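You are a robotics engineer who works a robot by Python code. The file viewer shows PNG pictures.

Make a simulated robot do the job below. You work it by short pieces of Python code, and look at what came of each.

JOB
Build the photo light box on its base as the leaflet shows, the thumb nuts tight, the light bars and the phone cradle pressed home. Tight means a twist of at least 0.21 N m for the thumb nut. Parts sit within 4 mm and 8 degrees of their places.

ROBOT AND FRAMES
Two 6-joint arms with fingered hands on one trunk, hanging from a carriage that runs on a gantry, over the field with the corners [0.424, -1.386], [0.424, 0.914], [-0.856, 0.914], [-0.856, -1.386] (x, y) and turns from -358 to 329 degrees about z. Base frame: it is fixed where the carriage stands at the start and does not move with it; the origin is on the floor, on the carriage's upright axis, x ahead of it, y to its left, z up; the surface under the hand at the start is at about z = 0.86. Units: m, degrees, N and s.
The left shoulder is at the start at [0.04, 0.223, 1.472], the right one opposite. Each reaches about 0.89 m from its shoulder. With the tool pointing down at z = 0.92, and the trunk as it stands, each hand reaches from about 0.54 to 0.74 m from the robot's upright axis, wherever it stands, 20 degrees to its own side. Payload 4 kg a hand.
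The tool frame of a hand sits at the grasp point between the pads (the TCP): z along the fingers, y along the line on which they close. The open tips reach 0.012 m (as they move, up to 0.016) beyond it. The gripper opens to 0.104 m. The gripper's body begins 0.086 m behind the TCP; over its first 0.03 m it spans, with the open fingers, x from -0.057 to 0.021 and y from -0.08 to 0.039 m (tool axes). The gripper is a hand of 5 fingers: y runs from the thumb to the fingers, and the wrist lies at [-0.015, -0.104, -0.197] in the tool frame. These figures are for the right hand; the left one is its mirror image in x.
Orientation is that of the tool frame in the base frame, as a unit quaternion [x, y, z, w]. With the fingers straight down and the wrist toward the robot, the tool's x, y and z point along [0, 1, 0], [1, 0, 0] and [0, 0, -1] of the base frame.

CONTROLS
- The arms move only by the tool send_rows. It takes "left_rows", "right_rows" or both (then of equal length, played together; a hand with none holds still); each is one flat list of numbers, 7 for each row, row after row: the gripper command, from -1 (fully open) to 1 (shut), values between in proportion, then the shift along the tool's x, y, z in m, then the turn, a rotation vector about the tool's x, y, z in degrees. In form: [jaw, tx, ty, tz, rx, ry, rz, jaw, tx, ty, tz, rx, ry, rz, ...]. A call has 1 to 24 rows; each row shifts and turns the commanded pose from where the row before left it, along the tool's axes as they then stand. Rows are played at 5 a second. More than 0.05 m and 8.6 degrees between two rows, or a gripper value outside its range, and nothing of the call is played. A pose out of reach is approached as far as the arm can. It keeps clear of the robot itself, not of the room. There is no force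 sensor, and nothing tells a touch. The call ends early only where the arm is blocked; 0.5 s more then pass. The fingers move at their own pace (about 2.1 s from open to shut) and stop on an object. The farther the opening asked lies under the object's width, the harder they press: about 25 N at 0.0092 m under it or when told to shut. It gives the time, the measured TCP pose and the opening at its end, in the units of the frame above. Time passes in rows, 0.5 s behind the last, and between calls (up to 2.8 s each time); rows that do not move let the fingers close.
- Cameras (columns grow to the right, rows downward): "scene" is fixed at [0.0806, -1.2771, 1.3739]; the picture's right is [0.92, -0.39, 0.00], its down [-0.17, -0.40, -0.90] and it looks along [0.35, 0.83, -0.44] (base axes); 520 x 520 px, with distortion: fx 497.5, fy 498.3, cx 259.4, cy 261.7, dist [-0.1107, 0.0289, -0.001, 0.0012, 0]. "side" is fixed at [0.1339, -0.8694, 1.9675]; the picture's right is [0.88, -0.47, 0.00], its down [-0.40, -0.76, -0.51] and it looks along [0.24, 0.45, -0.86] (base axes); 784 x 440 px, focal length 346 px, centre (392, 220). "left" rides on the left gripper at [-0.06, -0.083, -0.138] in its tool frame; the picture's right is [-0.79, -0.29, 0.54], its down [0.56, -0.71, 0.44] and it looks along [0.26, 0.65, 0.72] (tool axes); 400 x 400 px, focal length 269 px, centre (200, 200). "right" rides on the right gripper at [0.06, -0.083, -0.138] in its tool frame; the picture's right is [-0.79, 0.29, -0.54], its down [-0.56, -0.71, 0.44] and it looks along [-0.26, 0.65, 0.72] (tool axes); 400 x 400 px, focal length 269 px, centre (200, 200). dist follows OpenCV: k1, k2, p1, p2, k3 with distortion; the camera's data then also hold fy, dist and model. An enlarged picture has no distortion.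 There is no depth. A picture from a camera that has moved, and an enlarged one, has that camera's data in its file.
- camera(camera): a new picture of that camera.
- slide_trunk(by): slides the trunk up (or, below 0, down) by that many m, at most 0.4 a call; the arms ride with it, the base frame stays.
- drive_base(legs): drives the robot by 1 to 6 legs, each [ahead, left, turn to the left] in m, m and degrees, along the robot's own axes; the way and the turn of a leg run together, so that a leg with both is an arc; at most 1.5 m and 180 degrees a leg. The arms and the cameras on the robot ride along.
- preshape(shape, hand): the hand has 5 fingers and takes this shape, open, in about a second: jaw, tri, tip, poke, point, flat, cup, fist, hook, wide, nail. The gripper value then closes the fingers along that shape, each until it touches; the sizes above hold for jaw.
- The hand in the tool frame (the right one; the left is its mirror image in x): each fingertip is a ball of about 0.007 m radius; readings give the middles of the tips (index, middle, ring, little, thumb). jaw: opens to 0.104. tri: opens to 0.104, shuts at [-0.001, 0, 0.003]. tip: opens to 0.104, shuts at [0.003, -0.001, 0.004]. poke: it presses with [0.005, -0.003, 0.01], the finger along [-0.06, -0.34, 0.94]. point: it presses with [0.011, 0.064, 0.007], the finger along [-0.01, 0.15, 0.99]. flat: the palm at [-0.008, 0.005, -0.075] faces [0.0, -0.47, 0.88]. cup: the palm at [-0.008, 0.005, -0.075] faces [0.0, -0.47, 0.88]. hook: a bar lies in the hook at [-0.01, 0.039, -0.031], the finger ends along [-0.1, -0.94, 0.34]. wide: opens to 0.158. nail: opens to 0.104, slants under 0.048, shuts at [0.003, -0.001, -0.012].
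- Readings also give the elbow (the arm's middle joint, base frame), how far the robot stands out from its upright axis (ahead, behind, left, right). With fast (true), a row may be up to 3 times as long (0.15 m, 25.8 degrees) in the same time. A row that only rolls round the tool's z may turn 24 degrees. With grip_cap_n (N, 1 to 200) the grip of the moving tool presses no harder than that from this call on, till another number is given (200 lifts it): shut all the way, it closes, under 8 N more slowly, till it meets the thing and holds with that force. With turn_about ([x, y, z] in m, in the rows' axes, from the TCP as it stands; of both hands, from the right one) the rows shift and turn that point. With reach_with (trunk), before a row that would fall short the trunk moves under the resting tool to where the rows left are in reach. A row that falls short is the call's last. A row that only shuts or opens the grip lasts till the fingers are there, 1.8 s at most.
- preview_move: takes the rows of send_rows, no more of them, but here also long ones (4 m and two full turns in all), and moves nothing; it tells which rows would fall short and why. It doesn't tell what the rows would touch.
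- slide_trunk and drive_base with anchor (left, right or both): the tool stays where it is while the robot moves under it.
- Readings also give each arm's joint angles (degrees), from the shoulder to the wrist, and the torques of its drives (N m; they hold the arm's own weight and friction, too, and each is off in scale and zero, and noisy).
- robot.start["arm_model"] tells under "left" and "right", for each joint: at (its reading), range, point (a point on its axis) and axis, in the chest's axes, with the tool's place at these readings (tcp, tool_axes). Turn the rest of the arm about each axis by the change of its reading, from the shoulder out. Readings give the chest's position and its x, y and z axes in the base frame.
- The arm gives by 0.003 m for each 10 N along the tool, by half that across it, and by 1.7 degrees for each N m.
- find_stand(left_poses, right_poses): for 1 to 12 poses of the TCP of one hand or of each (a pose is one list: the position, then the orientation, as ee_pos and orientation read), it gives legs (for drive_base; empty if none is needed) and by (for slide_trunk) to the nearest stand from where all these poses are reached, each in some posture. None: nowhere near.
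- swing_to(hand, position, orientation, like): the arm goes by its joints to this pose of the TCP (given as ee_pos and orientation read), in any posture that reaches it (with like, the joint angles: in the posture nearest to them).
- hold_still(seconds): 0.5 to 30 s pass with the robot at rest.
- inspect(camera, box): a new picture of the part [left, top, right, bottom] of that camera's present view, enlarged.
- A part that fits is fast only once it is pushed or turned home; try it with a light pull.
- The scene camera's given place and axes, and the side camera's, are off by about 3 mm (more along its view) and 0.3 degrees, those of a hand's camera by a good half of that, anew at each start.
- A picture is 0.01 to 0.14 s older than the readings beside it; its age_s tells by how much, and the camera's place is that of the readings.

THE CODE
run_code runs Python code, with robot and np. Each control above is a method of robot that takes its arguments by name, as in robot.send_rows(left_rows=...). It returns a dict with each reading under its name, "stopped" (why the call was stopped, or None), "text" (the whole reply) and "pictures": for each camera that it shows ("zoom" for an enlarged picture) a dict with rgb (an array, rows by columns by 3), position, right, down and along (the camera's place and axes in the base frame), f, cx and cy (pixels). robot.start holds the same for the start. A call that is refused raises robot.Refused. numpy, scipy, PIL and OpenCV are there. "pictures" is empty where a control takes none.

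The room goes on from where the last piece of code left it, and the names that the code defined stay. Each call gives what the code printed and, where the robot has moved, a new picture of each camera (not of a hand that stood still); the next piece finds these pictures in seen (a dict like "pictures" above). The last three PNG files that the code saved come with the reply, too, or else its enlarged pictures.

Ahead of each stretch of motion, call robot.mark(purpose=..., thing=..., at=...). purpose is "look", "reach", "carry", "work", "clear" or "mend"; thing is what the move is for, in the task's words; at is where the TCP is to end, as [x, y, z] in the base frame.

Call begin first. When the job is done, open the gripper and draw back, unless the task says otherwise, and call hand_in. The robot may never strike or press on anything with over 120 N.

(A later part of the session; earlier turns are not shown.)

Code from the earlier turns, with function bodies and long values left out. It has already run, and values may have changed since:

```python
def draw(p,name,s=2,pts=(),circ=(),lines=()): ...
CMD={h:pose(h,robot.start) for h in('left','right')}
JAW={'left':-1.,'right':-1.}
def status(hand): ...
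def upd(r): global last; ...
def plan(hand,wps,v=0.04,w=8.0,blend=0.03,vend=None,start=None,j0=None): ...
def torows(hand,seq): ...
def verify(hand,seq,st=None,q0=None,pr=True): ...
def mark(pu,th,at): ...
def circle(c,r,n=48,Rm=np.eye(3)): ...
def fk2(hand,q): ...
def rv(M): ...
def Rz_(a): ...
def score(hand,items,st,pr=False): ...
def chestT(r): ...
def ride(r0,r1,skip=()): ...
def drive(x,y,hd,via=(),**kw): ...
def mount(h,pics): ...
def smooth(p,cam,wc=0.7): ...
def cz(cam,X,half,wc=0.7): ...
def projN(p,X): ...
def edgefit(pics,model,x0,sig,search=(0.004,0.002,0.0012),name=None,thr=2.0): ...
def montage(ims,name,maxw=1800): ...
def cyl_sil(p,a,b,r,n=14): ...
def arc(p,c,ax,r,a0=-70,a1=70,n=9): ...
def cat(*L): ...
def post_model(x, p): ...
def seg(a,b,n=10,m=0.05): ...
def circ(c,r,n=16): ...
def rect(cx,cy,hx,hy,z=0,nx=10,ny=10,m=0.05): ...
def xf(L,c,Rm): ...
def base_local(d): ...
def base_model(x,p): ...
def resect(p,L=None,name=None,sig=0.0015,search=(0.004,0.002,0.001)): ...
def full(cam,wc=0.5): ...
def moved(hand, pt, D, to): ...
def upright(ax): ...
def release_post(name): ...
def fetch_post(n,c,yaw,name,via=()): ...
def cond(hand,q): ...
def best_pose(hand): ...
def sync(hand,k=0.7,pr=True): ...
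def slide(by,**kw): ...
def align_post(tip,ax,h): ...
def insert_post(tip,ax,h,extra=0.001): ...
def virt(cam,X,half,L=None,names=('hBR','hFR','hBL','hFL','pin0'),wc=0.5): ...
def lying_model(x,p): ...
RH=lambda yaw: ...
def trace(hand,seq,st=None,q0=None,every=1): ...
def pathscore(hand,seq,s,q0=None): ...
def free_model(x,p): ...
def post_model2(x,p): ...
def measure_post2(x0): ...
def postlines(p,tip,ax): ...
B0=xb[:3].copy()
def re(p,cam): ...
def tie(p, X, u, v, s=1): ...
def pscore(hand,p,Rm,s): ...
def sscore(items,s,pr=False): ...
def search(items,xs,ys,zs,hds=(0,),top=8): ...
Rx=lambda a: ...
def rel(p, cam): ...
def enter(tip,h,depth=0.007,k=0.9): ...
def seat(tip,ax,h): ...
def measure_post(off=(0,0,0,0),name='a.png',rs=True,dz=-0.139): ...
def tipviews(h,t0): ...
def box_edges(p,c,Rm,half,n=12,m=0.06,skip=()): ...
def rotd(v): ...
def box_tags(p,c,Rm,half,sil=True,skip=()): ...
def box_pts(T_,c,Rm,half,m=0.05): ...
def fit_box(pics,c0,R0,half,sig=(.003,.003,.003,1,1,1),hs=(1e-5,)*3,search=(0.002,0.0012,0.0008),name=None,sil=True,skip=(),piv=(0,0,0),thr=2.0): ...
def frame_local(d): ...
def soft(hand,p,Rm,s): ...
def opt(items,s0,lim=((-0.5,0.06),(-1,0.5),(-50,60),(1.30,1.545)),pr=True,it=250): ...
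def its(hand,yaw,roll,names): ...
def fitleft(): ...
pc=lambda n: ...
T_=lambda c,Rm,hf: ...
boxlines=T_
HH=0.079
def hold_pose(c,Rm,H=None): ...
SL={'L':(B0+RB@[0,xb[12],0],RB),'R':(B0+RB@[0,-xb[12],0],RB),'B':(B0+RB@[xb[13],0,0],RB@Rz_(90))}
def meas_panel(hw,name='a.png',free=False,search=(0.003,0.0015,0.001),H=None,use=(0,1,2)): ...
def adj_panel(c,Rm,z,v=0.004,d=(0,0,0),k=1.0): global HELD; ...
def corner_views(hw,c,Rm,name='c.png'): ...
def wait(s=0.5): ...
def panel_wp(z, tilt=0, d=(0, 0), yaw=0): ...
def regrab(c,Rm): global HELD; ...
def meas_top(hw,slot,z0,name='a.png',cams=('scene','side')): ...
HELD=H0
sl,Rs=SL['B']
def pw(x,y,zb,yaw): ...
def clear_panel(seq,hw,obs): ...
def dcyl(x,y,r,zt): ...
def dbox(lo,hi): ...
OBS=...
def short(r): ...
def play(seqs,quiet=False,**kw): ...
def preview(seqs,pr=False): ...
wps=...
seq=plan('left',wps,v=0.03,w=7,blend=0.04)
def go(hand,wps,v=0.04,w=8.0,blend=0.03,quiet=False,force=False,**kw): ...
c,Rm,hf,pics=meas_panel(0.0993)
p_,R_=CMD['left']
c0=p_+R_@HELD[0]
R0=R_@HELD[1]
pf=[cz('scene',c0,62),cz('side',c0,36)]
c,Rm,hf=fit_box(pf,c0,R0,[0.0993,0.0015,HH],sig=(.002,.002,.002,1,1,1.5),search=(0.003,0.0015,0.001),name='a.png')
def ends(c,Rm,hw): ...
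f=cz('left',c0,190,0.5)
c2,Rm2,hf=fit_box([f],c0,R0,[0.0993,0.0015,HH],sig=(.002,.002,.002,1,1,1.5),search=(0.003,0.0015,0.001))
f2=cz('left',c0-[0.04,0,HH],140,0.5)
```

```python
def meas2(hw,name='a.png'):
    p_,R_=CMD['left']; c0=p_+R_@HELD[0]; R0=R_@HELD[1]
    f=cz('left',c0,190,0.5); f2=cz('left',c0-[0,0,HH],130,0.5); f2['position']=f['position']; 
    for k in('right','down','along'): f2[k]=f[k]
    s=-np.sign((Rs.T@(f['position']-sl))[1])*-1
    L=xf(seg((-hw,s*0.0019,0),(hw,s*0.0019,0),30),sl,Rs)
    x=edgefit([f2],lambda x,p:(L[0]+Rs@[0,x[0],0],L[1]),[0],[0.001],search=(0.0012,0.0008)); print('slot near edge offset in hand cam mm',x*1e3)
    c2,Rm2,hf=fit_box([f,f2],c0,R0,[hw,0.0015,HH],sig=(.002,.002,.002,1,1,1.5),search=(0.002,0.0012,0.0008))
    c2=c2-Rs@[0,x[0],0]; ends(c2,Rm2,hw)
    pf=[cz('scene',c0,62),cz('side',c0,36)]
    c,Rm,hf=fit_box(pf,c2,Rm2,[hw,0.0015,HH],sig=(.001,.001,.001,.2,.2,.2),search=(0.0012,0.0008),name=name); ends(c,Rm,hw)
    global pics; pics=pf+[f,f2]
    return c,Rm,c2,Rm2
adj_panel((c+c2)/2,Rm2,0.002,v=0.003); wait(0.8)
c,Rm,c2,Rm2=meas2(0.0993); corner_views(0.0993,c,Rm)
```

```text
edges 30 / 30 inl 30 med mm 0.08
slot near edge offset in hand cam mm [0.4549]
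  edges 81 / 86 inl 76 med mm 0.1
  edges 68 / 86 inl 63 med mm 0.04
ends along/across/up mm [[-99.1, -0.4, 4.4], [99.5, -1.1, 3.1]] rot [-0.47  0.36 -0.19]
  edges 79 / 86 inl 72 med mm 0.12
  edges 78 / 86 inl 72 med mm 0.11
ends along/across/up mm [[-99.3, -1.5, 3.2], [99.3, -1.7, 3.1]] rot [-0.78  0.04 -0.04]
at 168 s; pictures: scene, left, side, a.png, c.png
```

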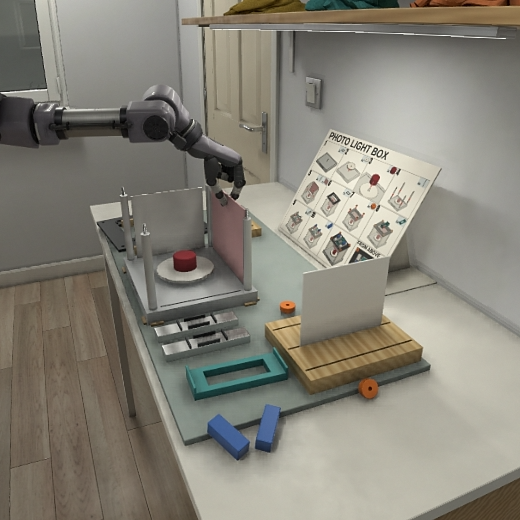

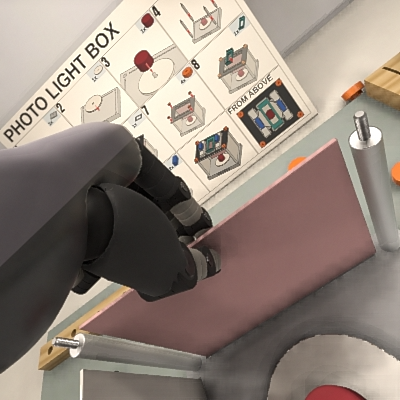

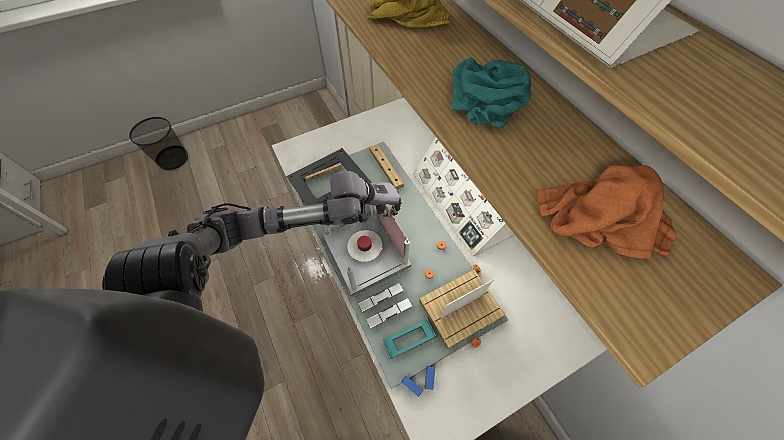

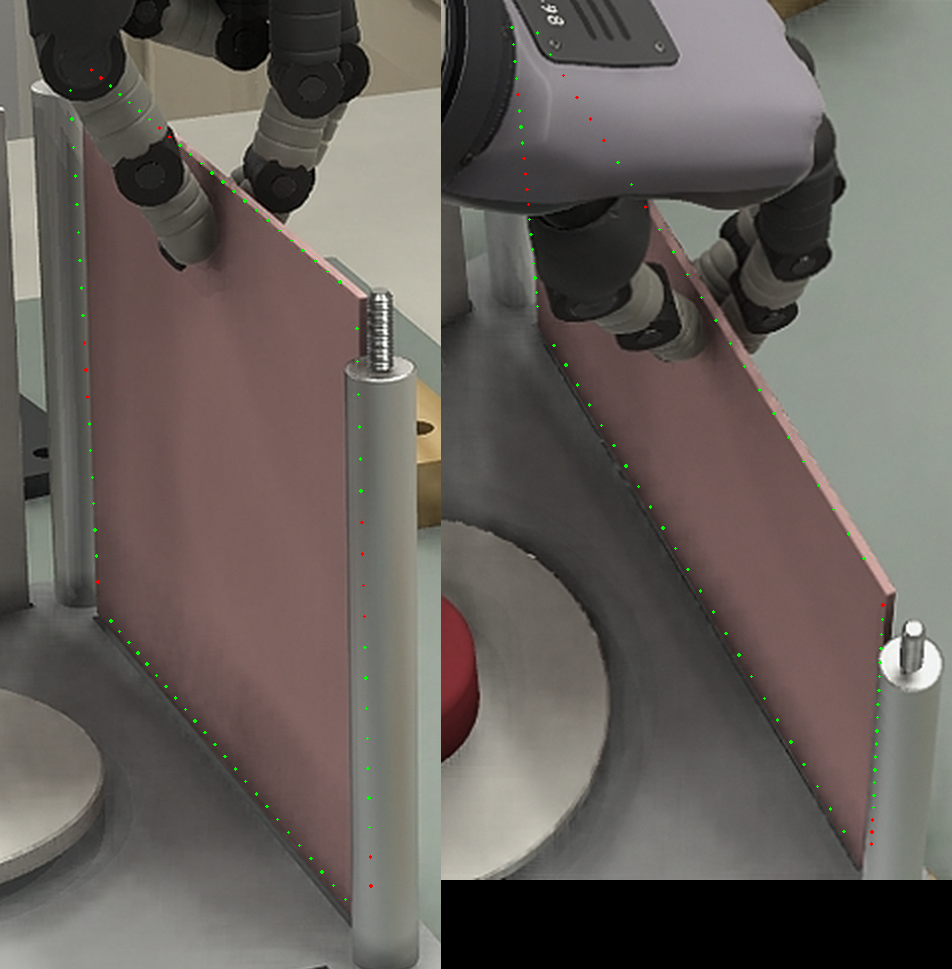

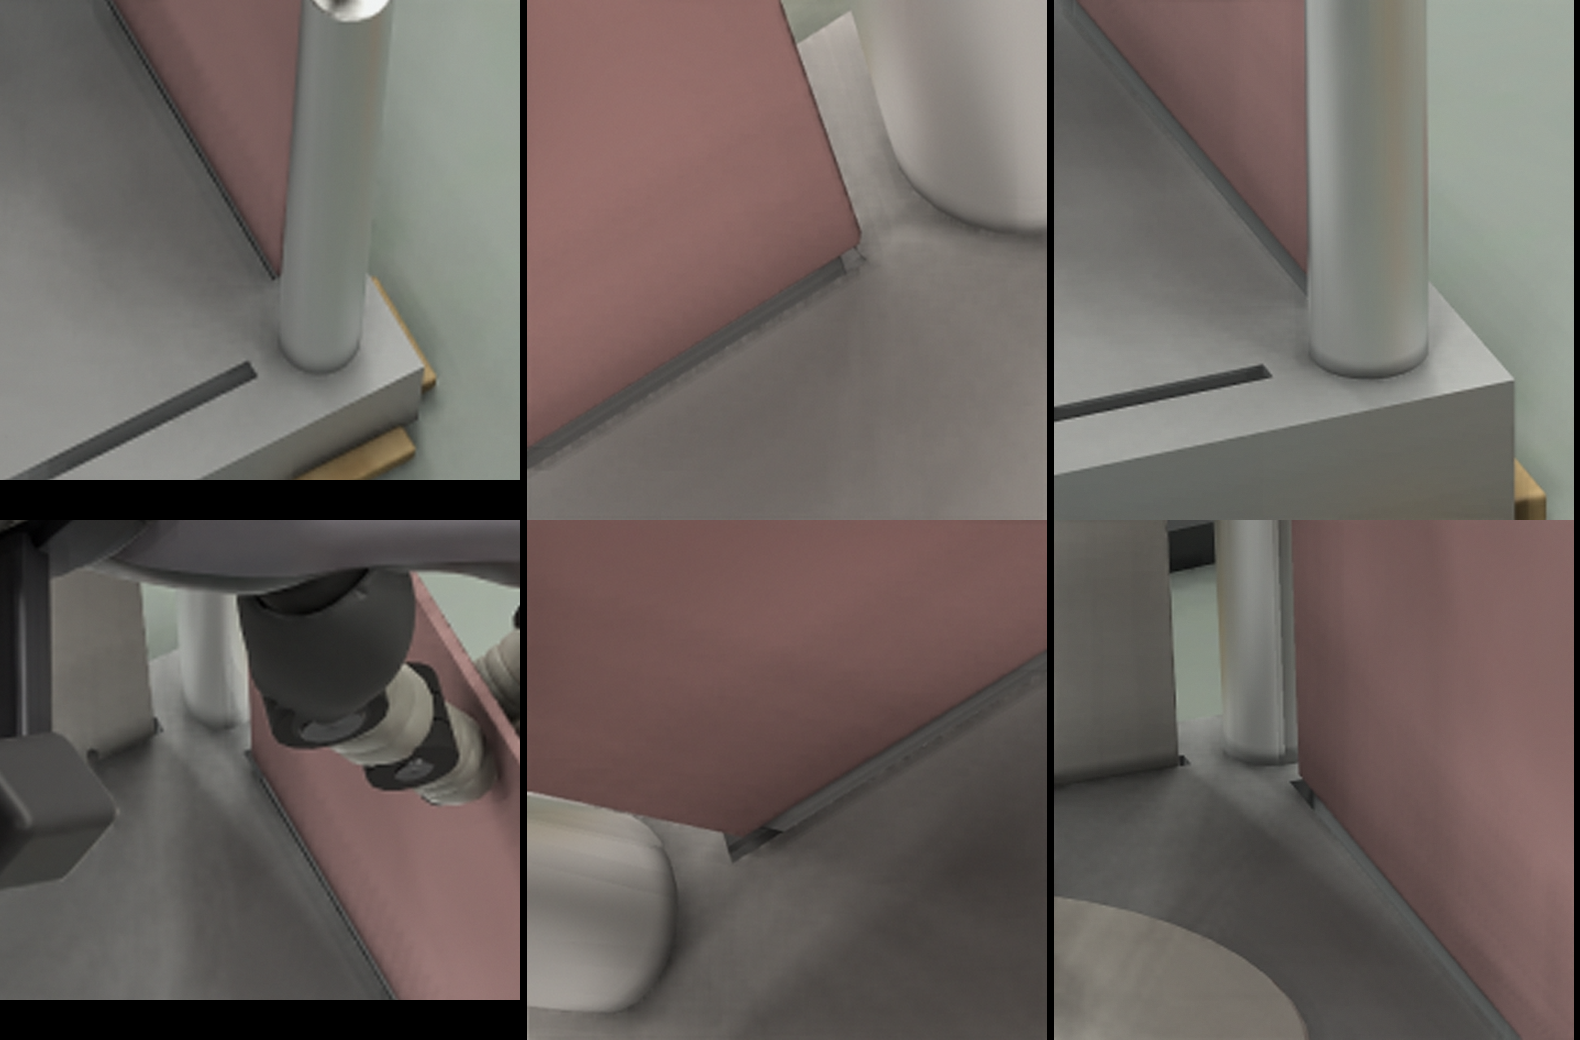

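```python
hw=0.0993
for use,nm in(([0,1],'a.png'),([2,3],'b.png')):
    R00=Rs@rotd([0.3,0,0]); c00=sl+Rs@[0,-0.001,0.003]+R00@[0,0,HH]
    cc,RR,hf=fit_box([pics[i] for i in use],c00,R00,[hw,0.0015,HH],sig=(.001,.001,.001,.6,.3,.3),search=(0.0012,0.0008),name=nm,sil=False); ends(cc,RR,hw)
# slot edges in the fixed cameras
for p in pics[:2]+pics[3:]:
    L=xf(seg((-0.09,0.0019,0),(0.09,0.0019,0),30),sl,Rs)
    x=edgefit([p],lambda x,p:(L[0]+Rs@[0,x[0],0],L[1]),[0],[0.001],search=(0.001,0.0007)); print(x*1e3)
```

```text
edges 112 / 129 inl 92 med mm 0.16
  edges 113 / 129 inl 95 med mm 0.1
ends along/across/up mm [[-98.4, -1.4, 2.8], [100.2, -1.2, 3.2]] rot [ 0.34 -0.11  0.07]
  edges 99 / 110 inl 99 med mm 0.07
  edges 80 / 110 inl 79 med mm 0.06
ends along/across/up mm [[-99.1, 0.2, 5.6], [99.5, 0.2, 5.4]] rot [ 0.18  0.08 -0.01]
  edges 26 / 30 inl 26 med mm 0.04
[-0.0607]
  edges 30 / 30 inl 30 med mm 0.1
[0.2532]
  edges 30 / 30 inl 29 med mm 0.05
[0.4092]
at 168 s; pictures: a.png, b.png
```

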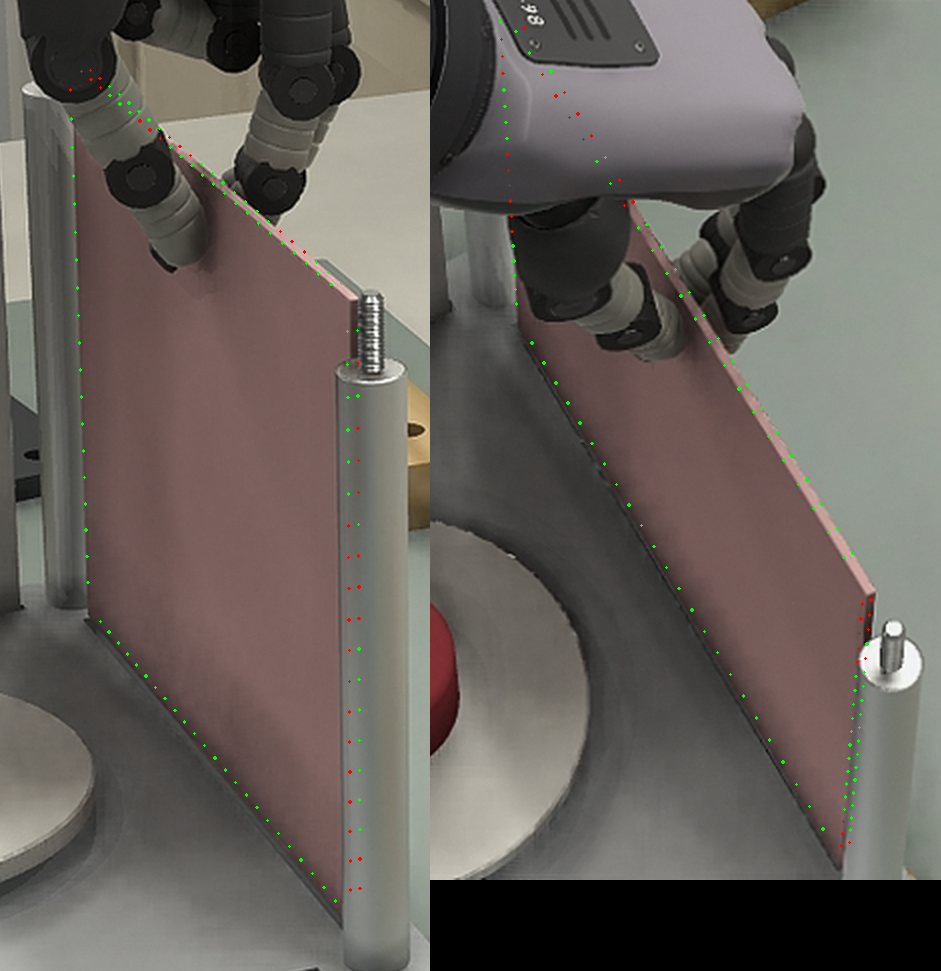

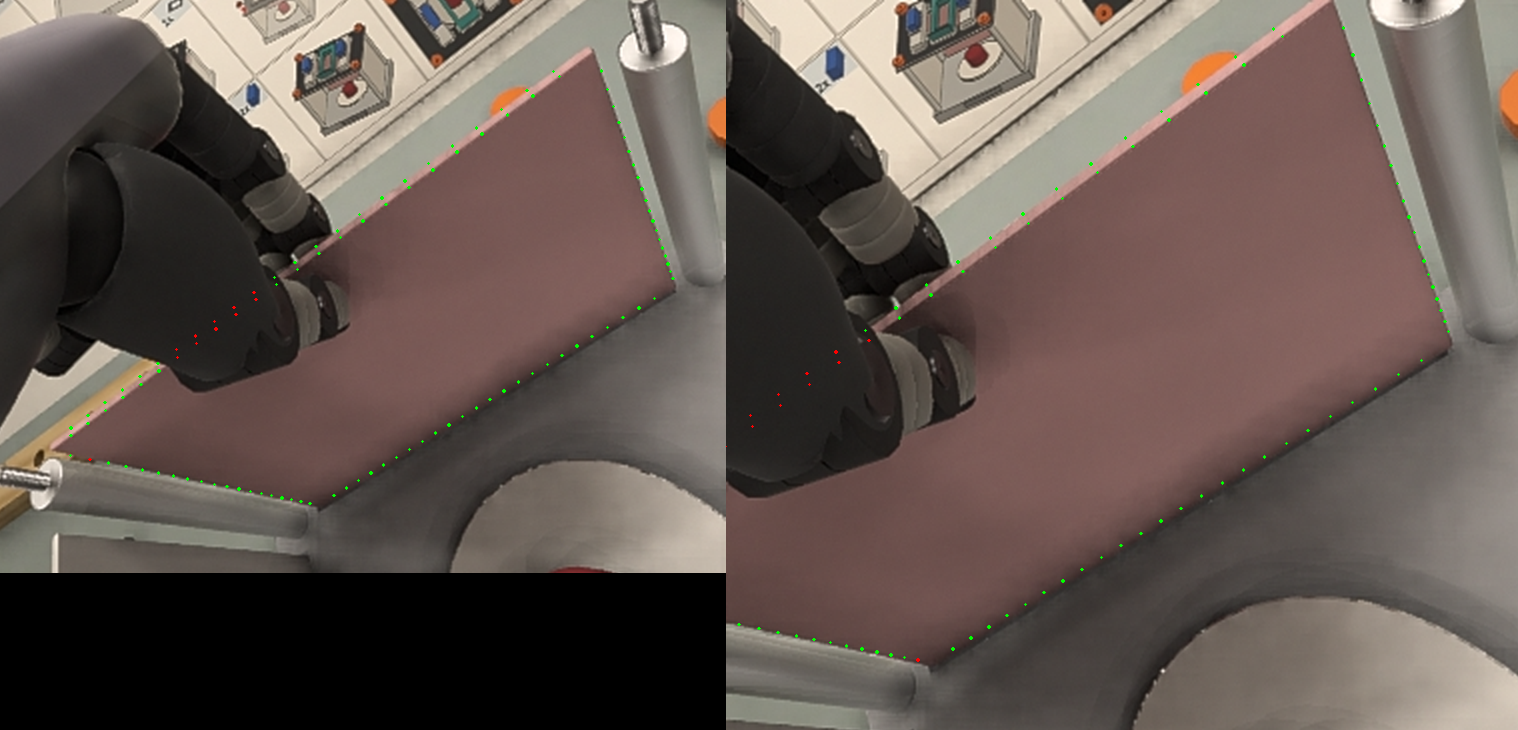

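```python
Rp=Rs@rotd([0.3,0,0]); regrab(sl+Rs@[0.0003,-0.0011,0.0033]+Rp@[0,0,HH],Rp)
def panel_wp(z,tilt=0,d=(0,0),yaw=0,lean=0):
    Rp=Rs@Rz_(yaw)@rotd([lean,-tilt,0]); return hold_pose(sl+Rs@np.array([d[0],d[1],z])+Rp@[0,0,HH],Rp)
go('left',[panel_wp(0.0022,0.1,lean=0.3),panel_wp(0.0008,0.3,lean=0.3)],v=0.001,w=0.3,quiet=True); wait(0.5)
def meas3(hw,z,lean=0.3,tilt=0,d=(0,0)):
    global pics
    R00=Rs@rotd([lean,-tilt,0]); c00=sl+Rs@[d[0],d[1],z]+R00@[0,0,HH]
    f=cz('left',c00,190,0.5); f2=cz('left',c00-[0,0,HH],130,0.5)
    for k in('position','right','down','along'): f2[k]=f[k]
    pics=[cz('scene',c00,62),cz('side',c00,36),f,f2]; s=np.sign((Rs.T@(f['position']-sl))[1]); out=[]
    for use,nm in(([0,1],'a.png'),([2,3],None)):
        cc,RR,hf=fit_box([pics[i] for i in use],c00,R00,[hw,0.0015,HH],sig=(.001,.001,.001,.6,.3,.3),search=(0.0014,0.001,0.0007),name=nm,sil=False); ends(cc,RR,hw); out+=[cc,RR]
    for p in pics[:2]+pics[3:]:
        s=np.sign((Rs.T@(p['position']-sl))[1]); L=xf(seg((-hw*.9,s*0.0019,0),(hw*.9,s*0.0019,0),30),sl,Rs)
        x=edgefit([p],lambda x,p:(L[0]+Rs@[0,x[0],0],L[1]),[0],[0.001],search=(0.001,0.0007)); print('slot edge',x*1e3)
    return out
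o=meas3(0.0993,0.001,tilt=0.3); corner_views(0.0993,None,None)
```

```text
edges 120 / 129 inl 101 med mm 0.16
  edges 115 / 129 inl 107 med mm 0.12
ends along/across/up mm [[-99.7, 0.1, 1.3], [98.9, 0.1, 1.2]] rot [0.61 0.05 0.01]
  edges 99 / 110 inl 97 med mm 0.06
  edges 81 / 110 inl 79 med mm 0.07
ends along/across/up mm [[-101.3, 0.8, 3.9], [97.3, 1.7, 3.8]] rot [0.08 0.05 0.24]
  edges 30 / 30 inl 30 med mm 0.06
slot edge [0.5669]
  edges 30 / 30 inl 24 med mm 0.15
slot edge [-0.2496]
  edges 30 / 30 inl 30 med mm 0.14
slot edge [-0.1201]
at 170 s; pictures: scene, side, a.png, c.png
```

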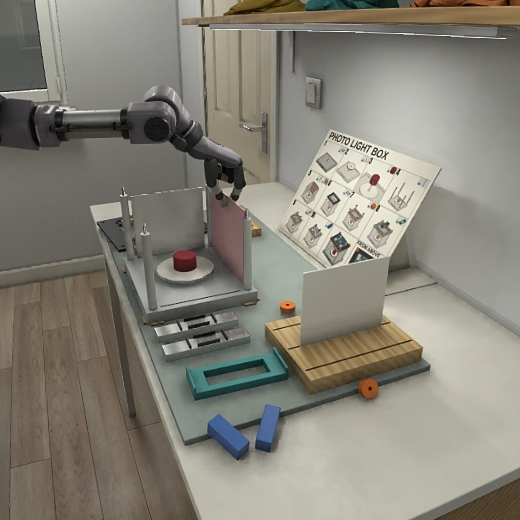

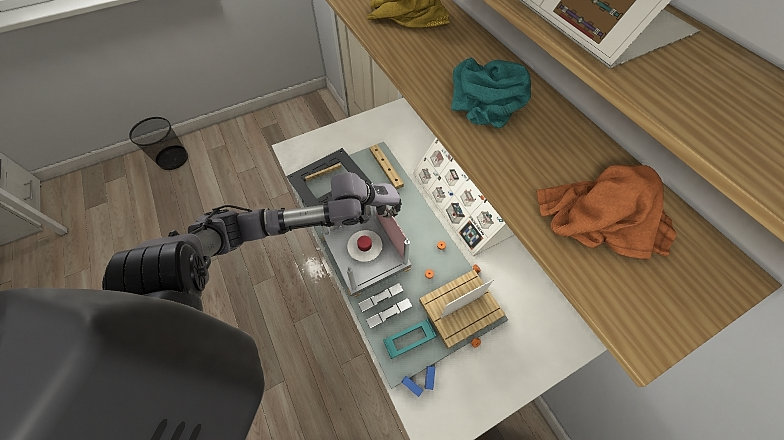

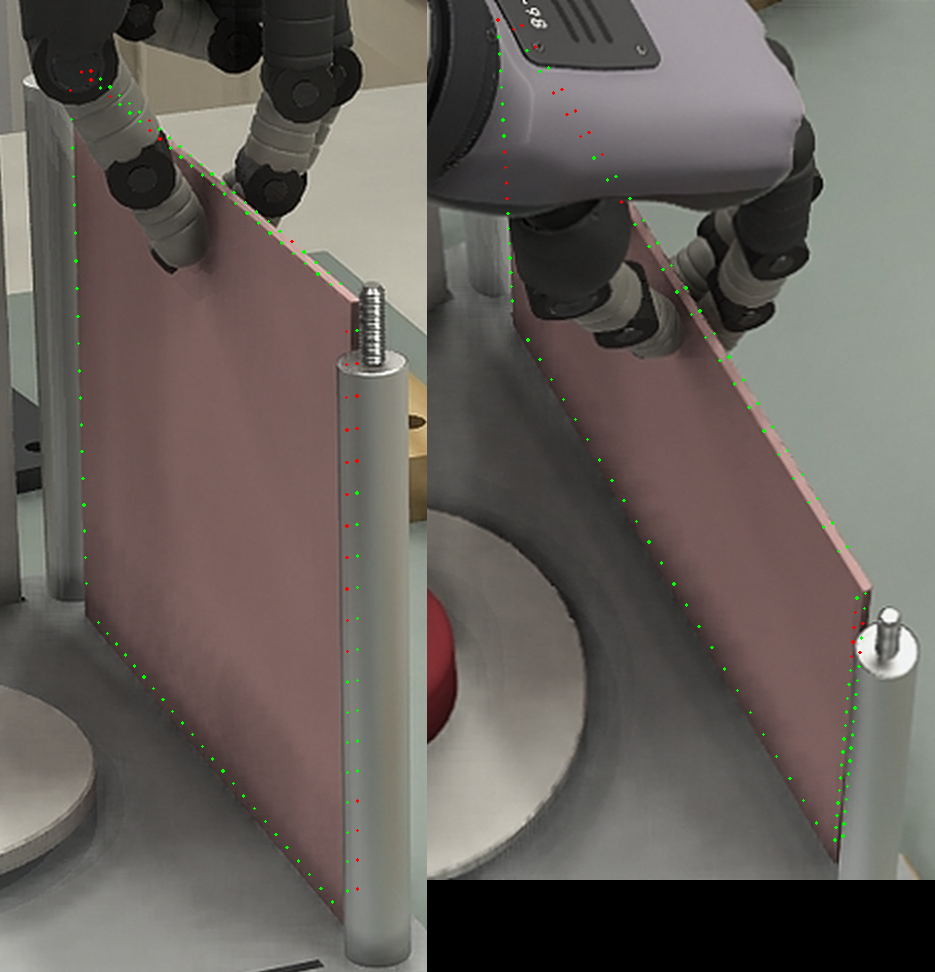

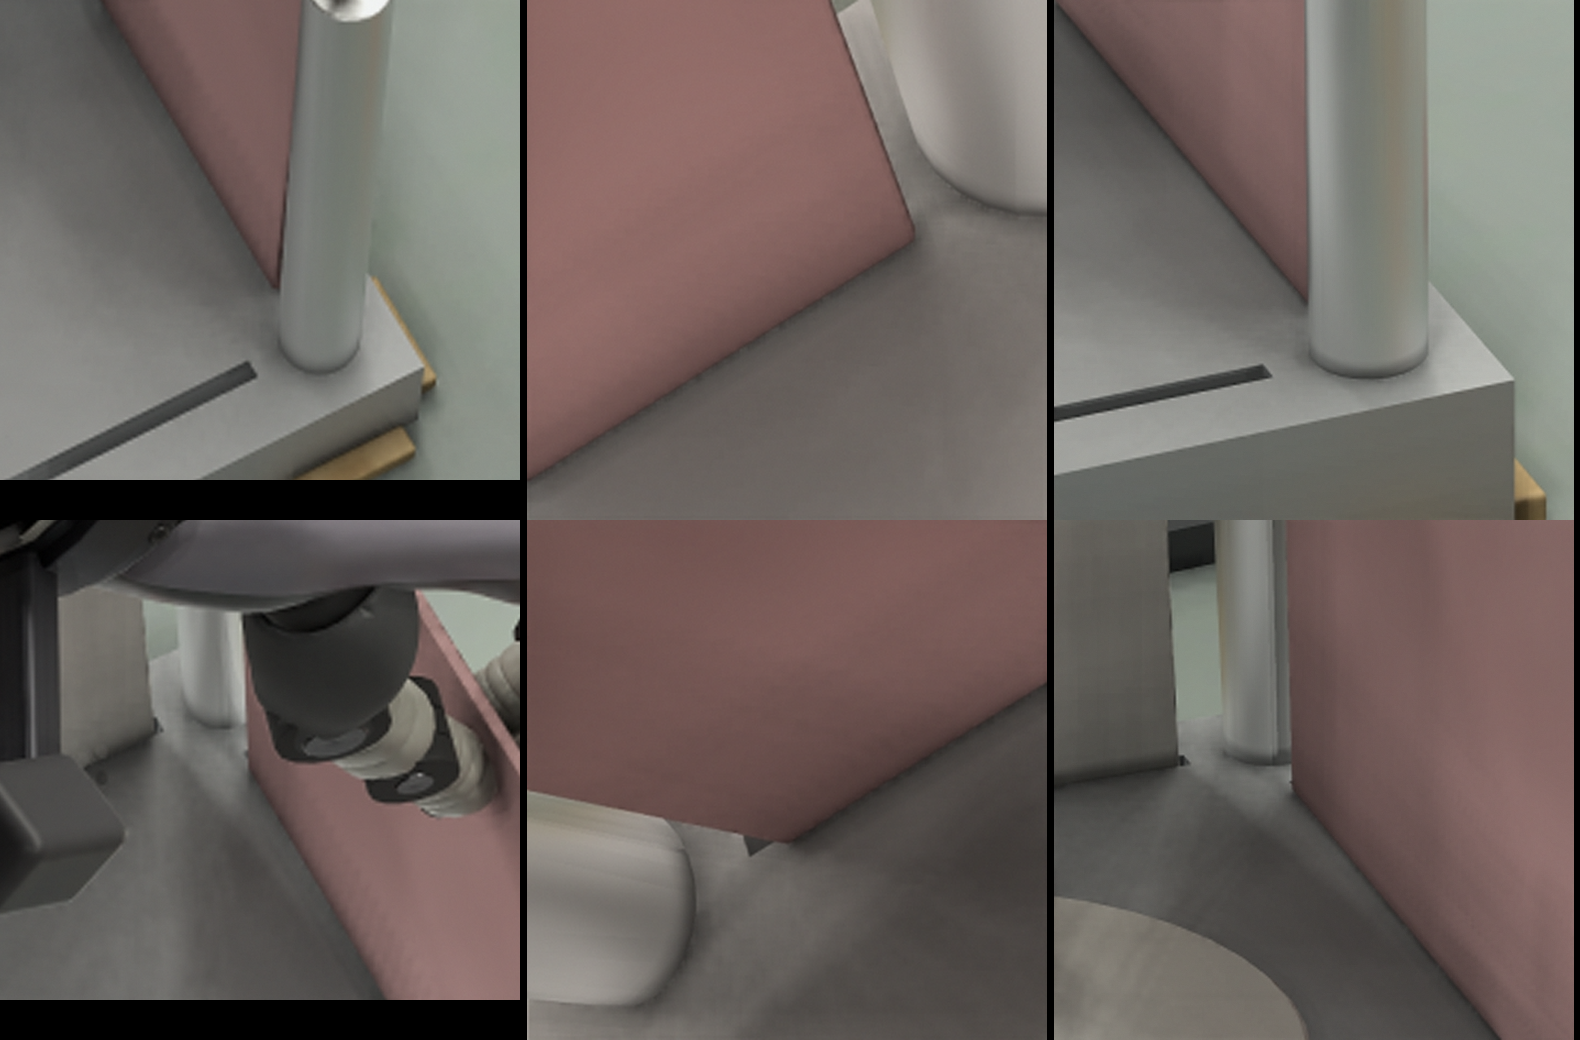

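```python
Rp=Rs@rotd([0.35,0.05,0.05]); regrab(sl+Rs@[-0.0022,0.0004,0.0015]+Rp@[0,0,HH],Rp)
go('left',[panel_wp(0.0010,-0.05,lean=0.35,yaw=0.05)],v=0.0012,w=0.3,quiet=True); wait(0.5)
o=meas3(0.0993,0.001,tilt=0.0); corner_views(0.0993,None,None)
```

```text
edges 120 / 129 inl 106 med mm 0.15
  edges 118 / 129 inl 110 med mm 0.11
ends along/across/up mm [[-98.4, 0.1, 1.3], [100.2, 0.4, 0.9]] rot [0.59 0.12 0.1 ]
  edges 99 / 110 inl 95 med mm 0.07
  edges 78 / 110 inl 74 med mm 0.07
ends along/across/up mm [[-99.5, 1.6, 4.8], [99.1, 1.1, 3.2]] rot [-0.09  0.46 -0.13]
  edges 30 / 30 inl 30 med mm 0.04
slot edge [0.5896]
  edges 30 / 30 inl 24 med mm 0.16
slot edge [-0.3074]
  edges 30 / 30 inl 30 med mm 0.05
slot edge [-0.1449]
at 171 s; pictures: scene, side, a.png, c.png
```

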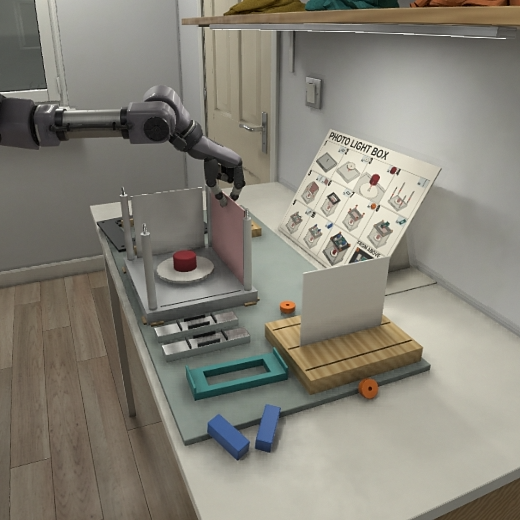

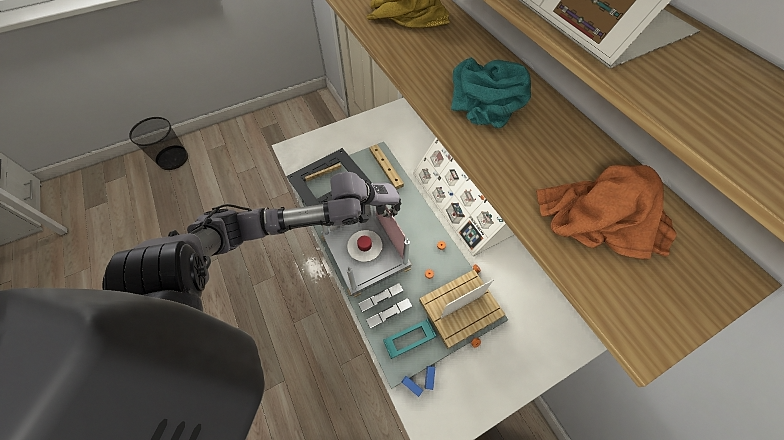

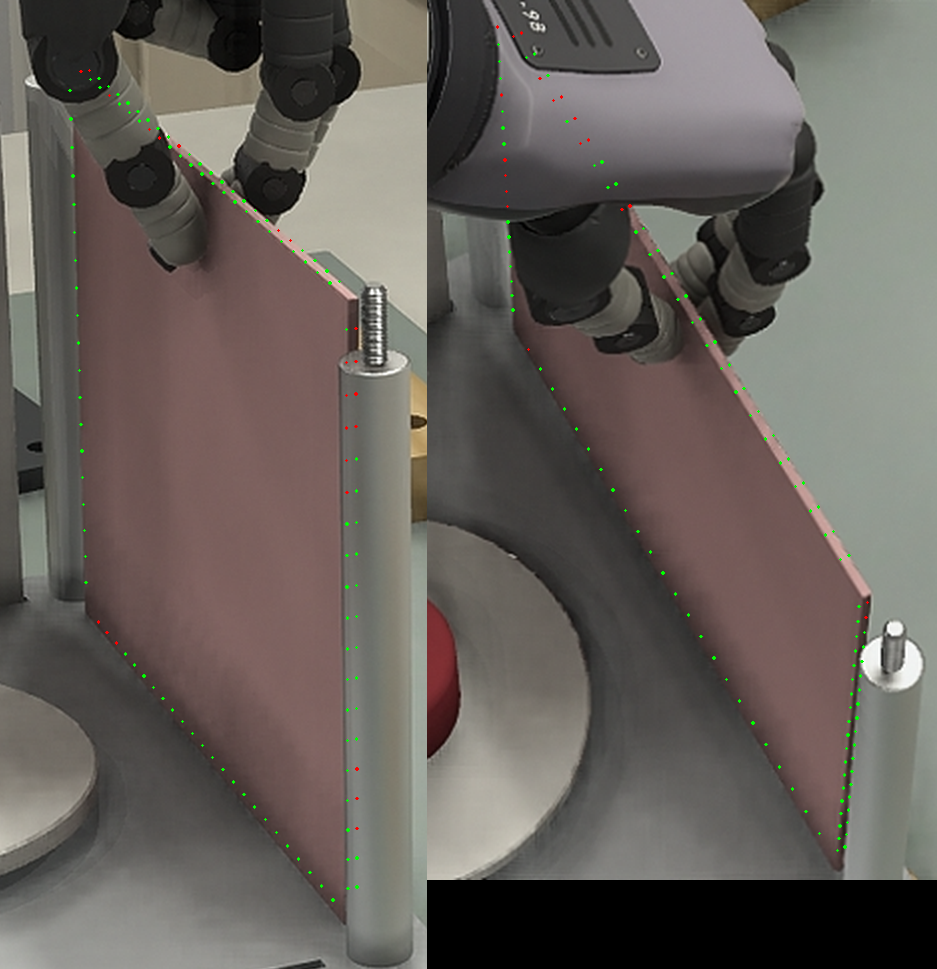

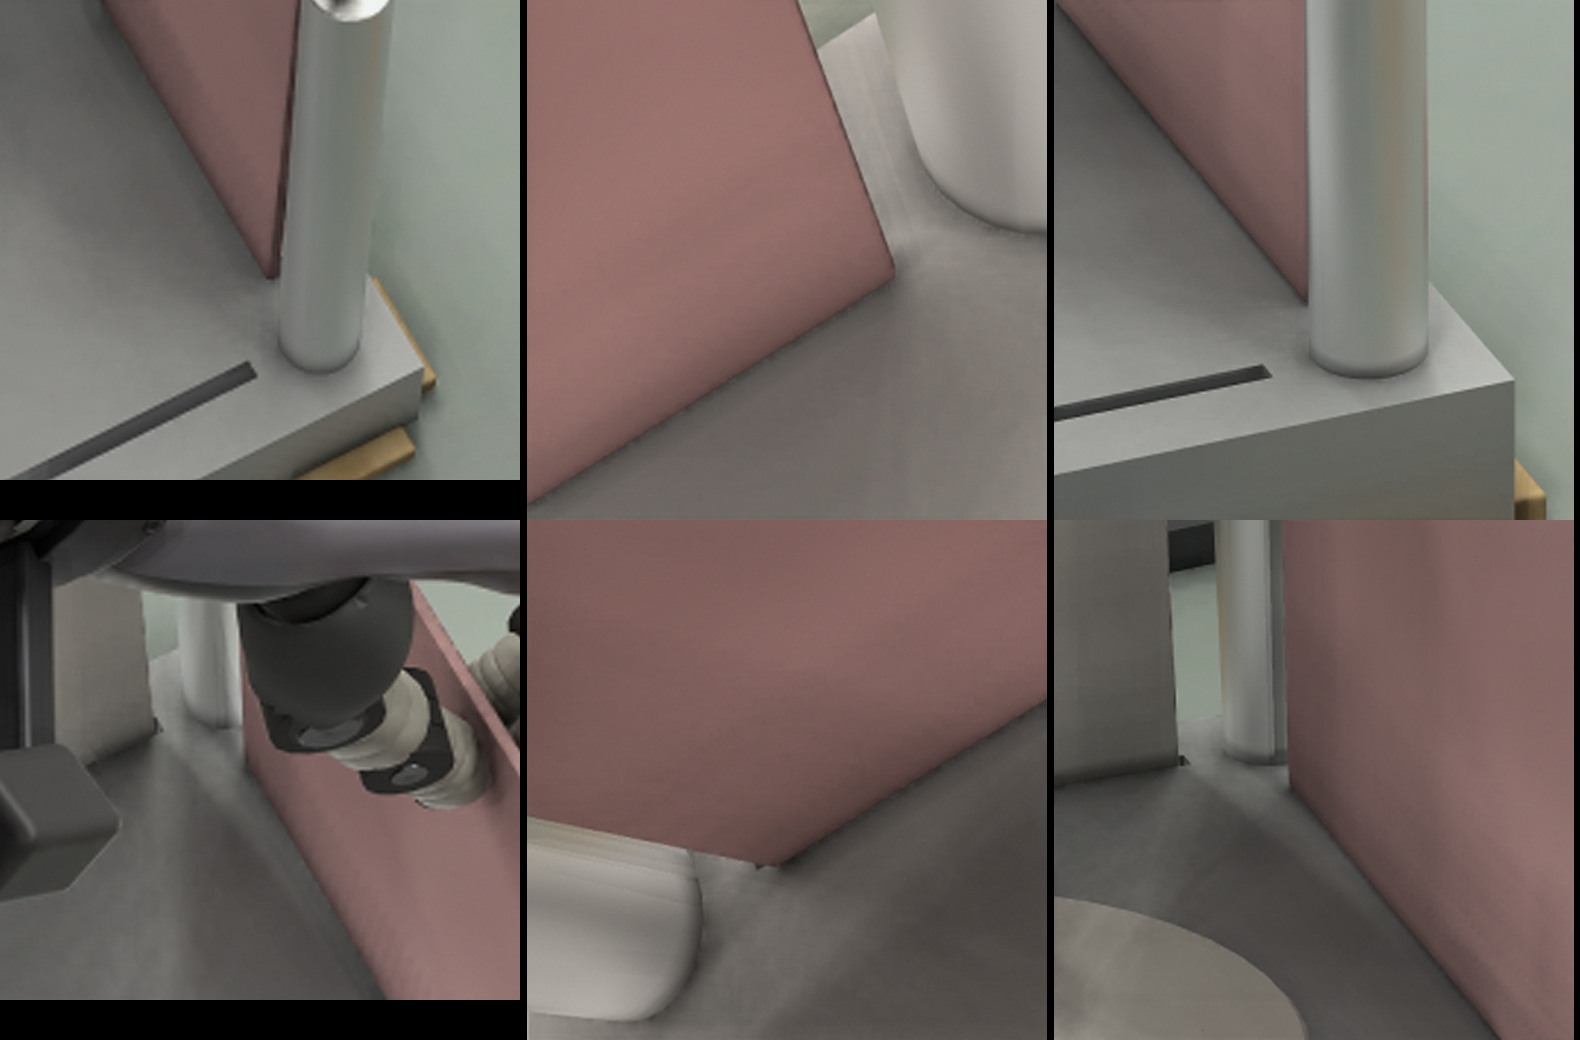

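```python
Rp=Rs@rotd([0.35,0.05,0.0]); regrab(sl+Rs@[-0.0009,0.0013,0.0007]+Rp@[0,0,HH],Rp)
go('left',[panel_wp(0.0007,-0.05,lean=0.35,yaw=0.0)],v=0.0012,w=0.3,quiet=True); wait(0.5)
corner_views(0.0993,None,None)
```

```text
at 173 s; pictures: scene, side, c.png
```

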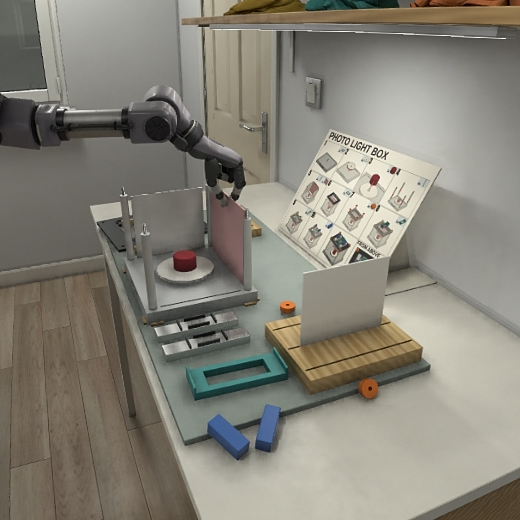

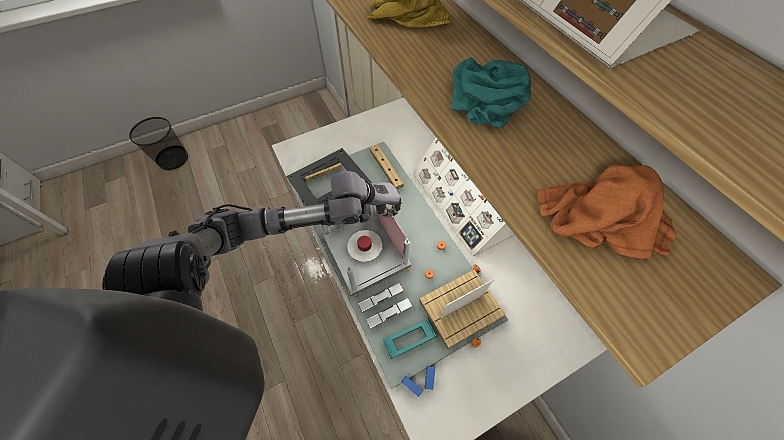

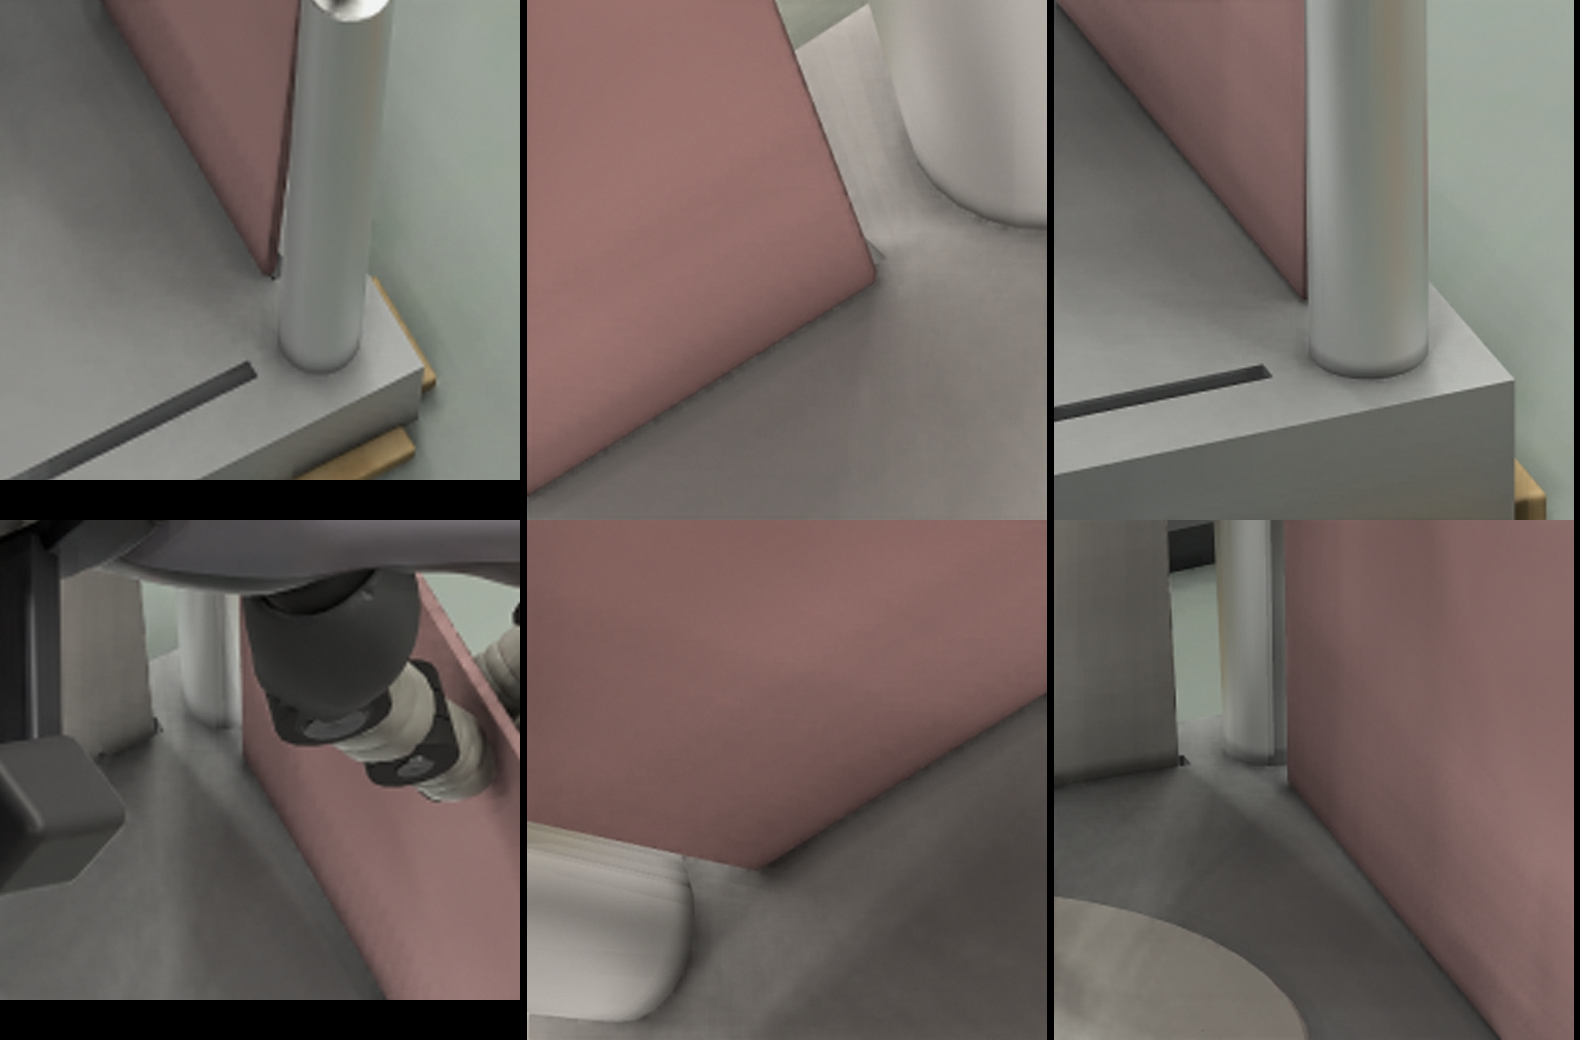

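```python
Rp=Rs@rotd([0.35,0.05,0.0]); regrab(sl+Rs@[0.0006,0.0018,0.0007]+Rp@[0,0,HH],Rp)
go('left',[panel_wp(0.0007,-0.05,lean=0.35,yaw=0.0)],v=0.0012,w=0.3,quiet=True); wait(0.5)
corner_views(0.0993,None,None); status('left')
```

```text
left pos [ 0.3996 -0.3614  1.0457] err mm [-0.4 -0.2  1.5] rot err [ 0.23  0.17 -0.08] open 0.0 | stop None t 173.8
  q [-7.2, 42.7, 0.0, 99.8, 30.4, -50.2, 17.8] tq [7.42, 9.6, -0.75, 7.8, -0.76, 0.59, -0.04] chest [-0.1616, -0.7642, 1.4982]
at 174 s; pictures: scene, side, c.png
```

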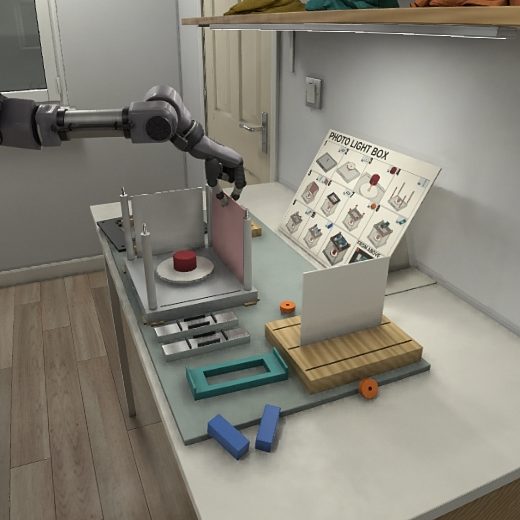

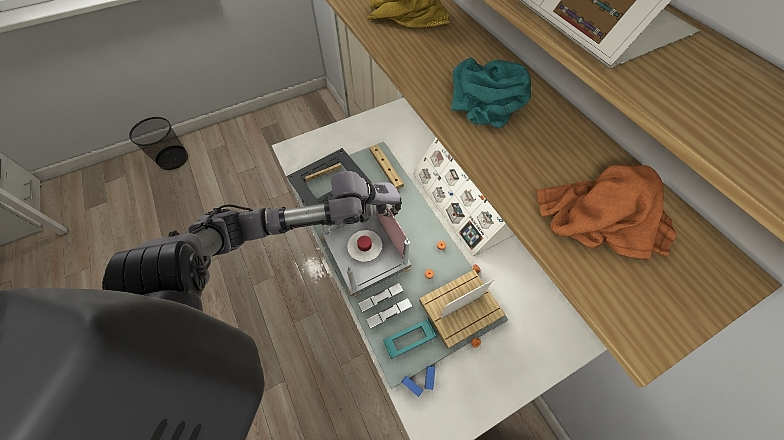

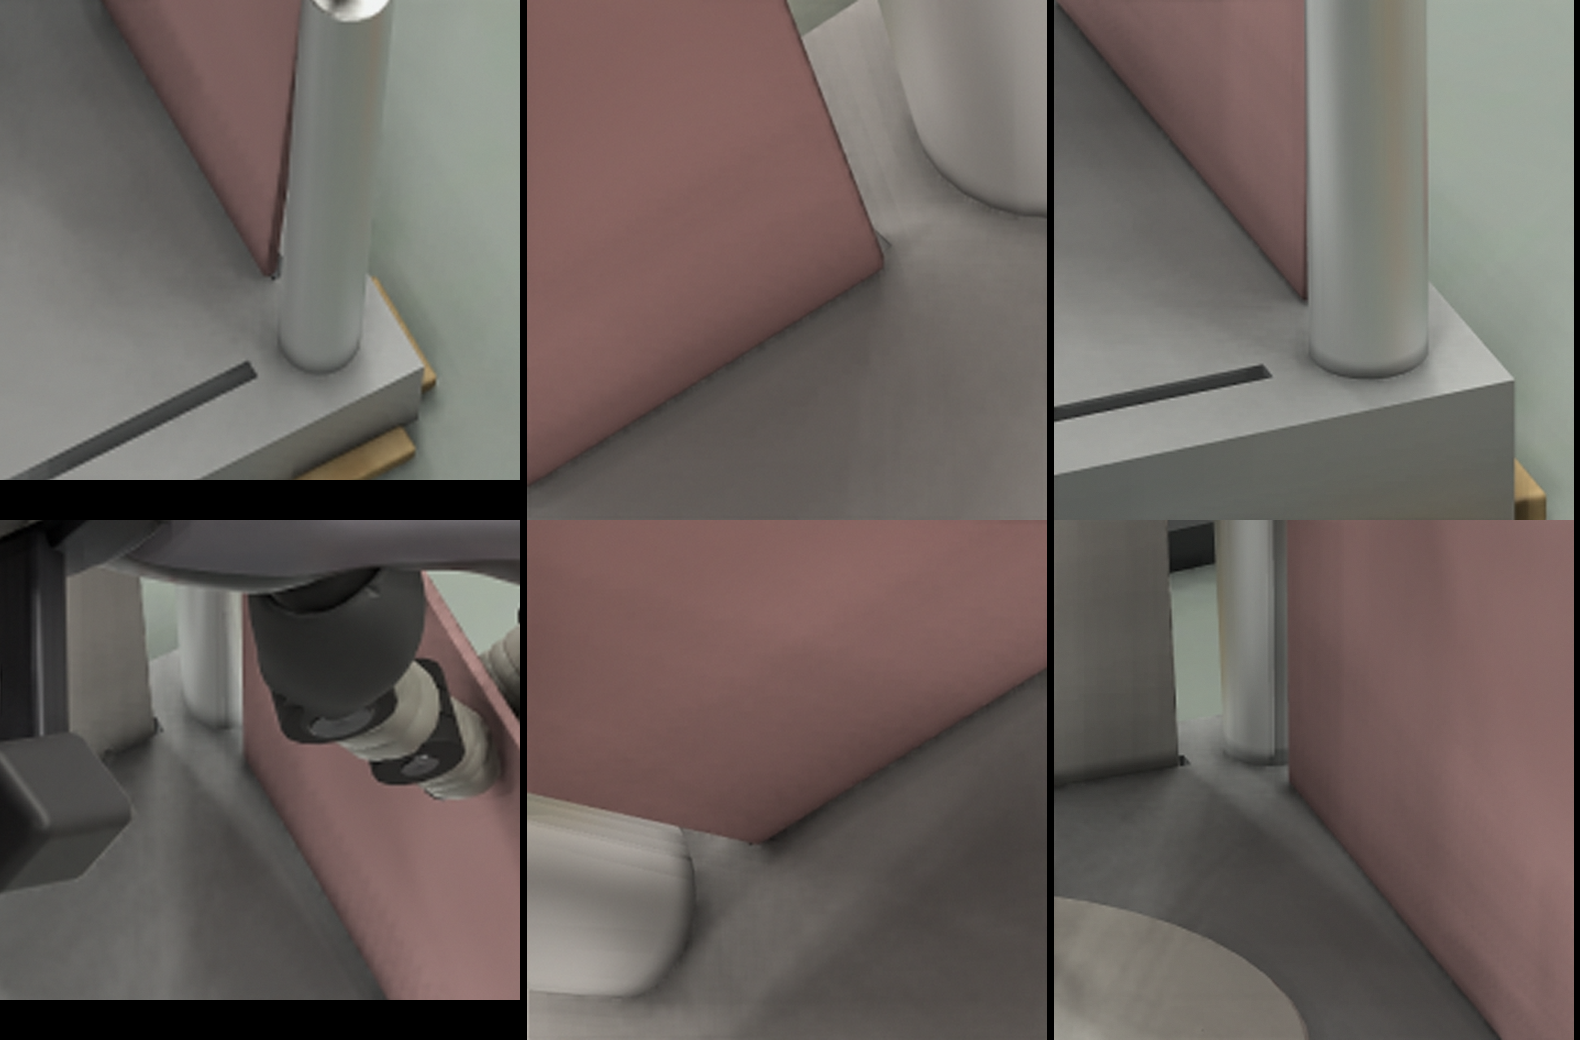

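```python
p0,R0=CMD['left']
go('left',[(p0+[-0.0010,0,0.0014],R0)],v=0.0006,w=0.3,quiet=True); wait(0.5)
corner_views(0.0993,None,None); status('left')
```

```text
left pos [ 0.3999 -0.3617  1.0462] err mm [ 0.9 -0.5  0.6] rot err [ 0.07  0.18 -0.09] open 0.0 | stop None t 175.2
  q [-7.3, 42.8, 0.0, 99.9, 30.4, -50.2, 17.9] tq [8.37, 10.86, -0.48, 7.61, -0.92, 0.71, 0.08] chest [-0.1617, -0.7643, 1.4982]
at 175 s; pictures: scene, side, c.png
```

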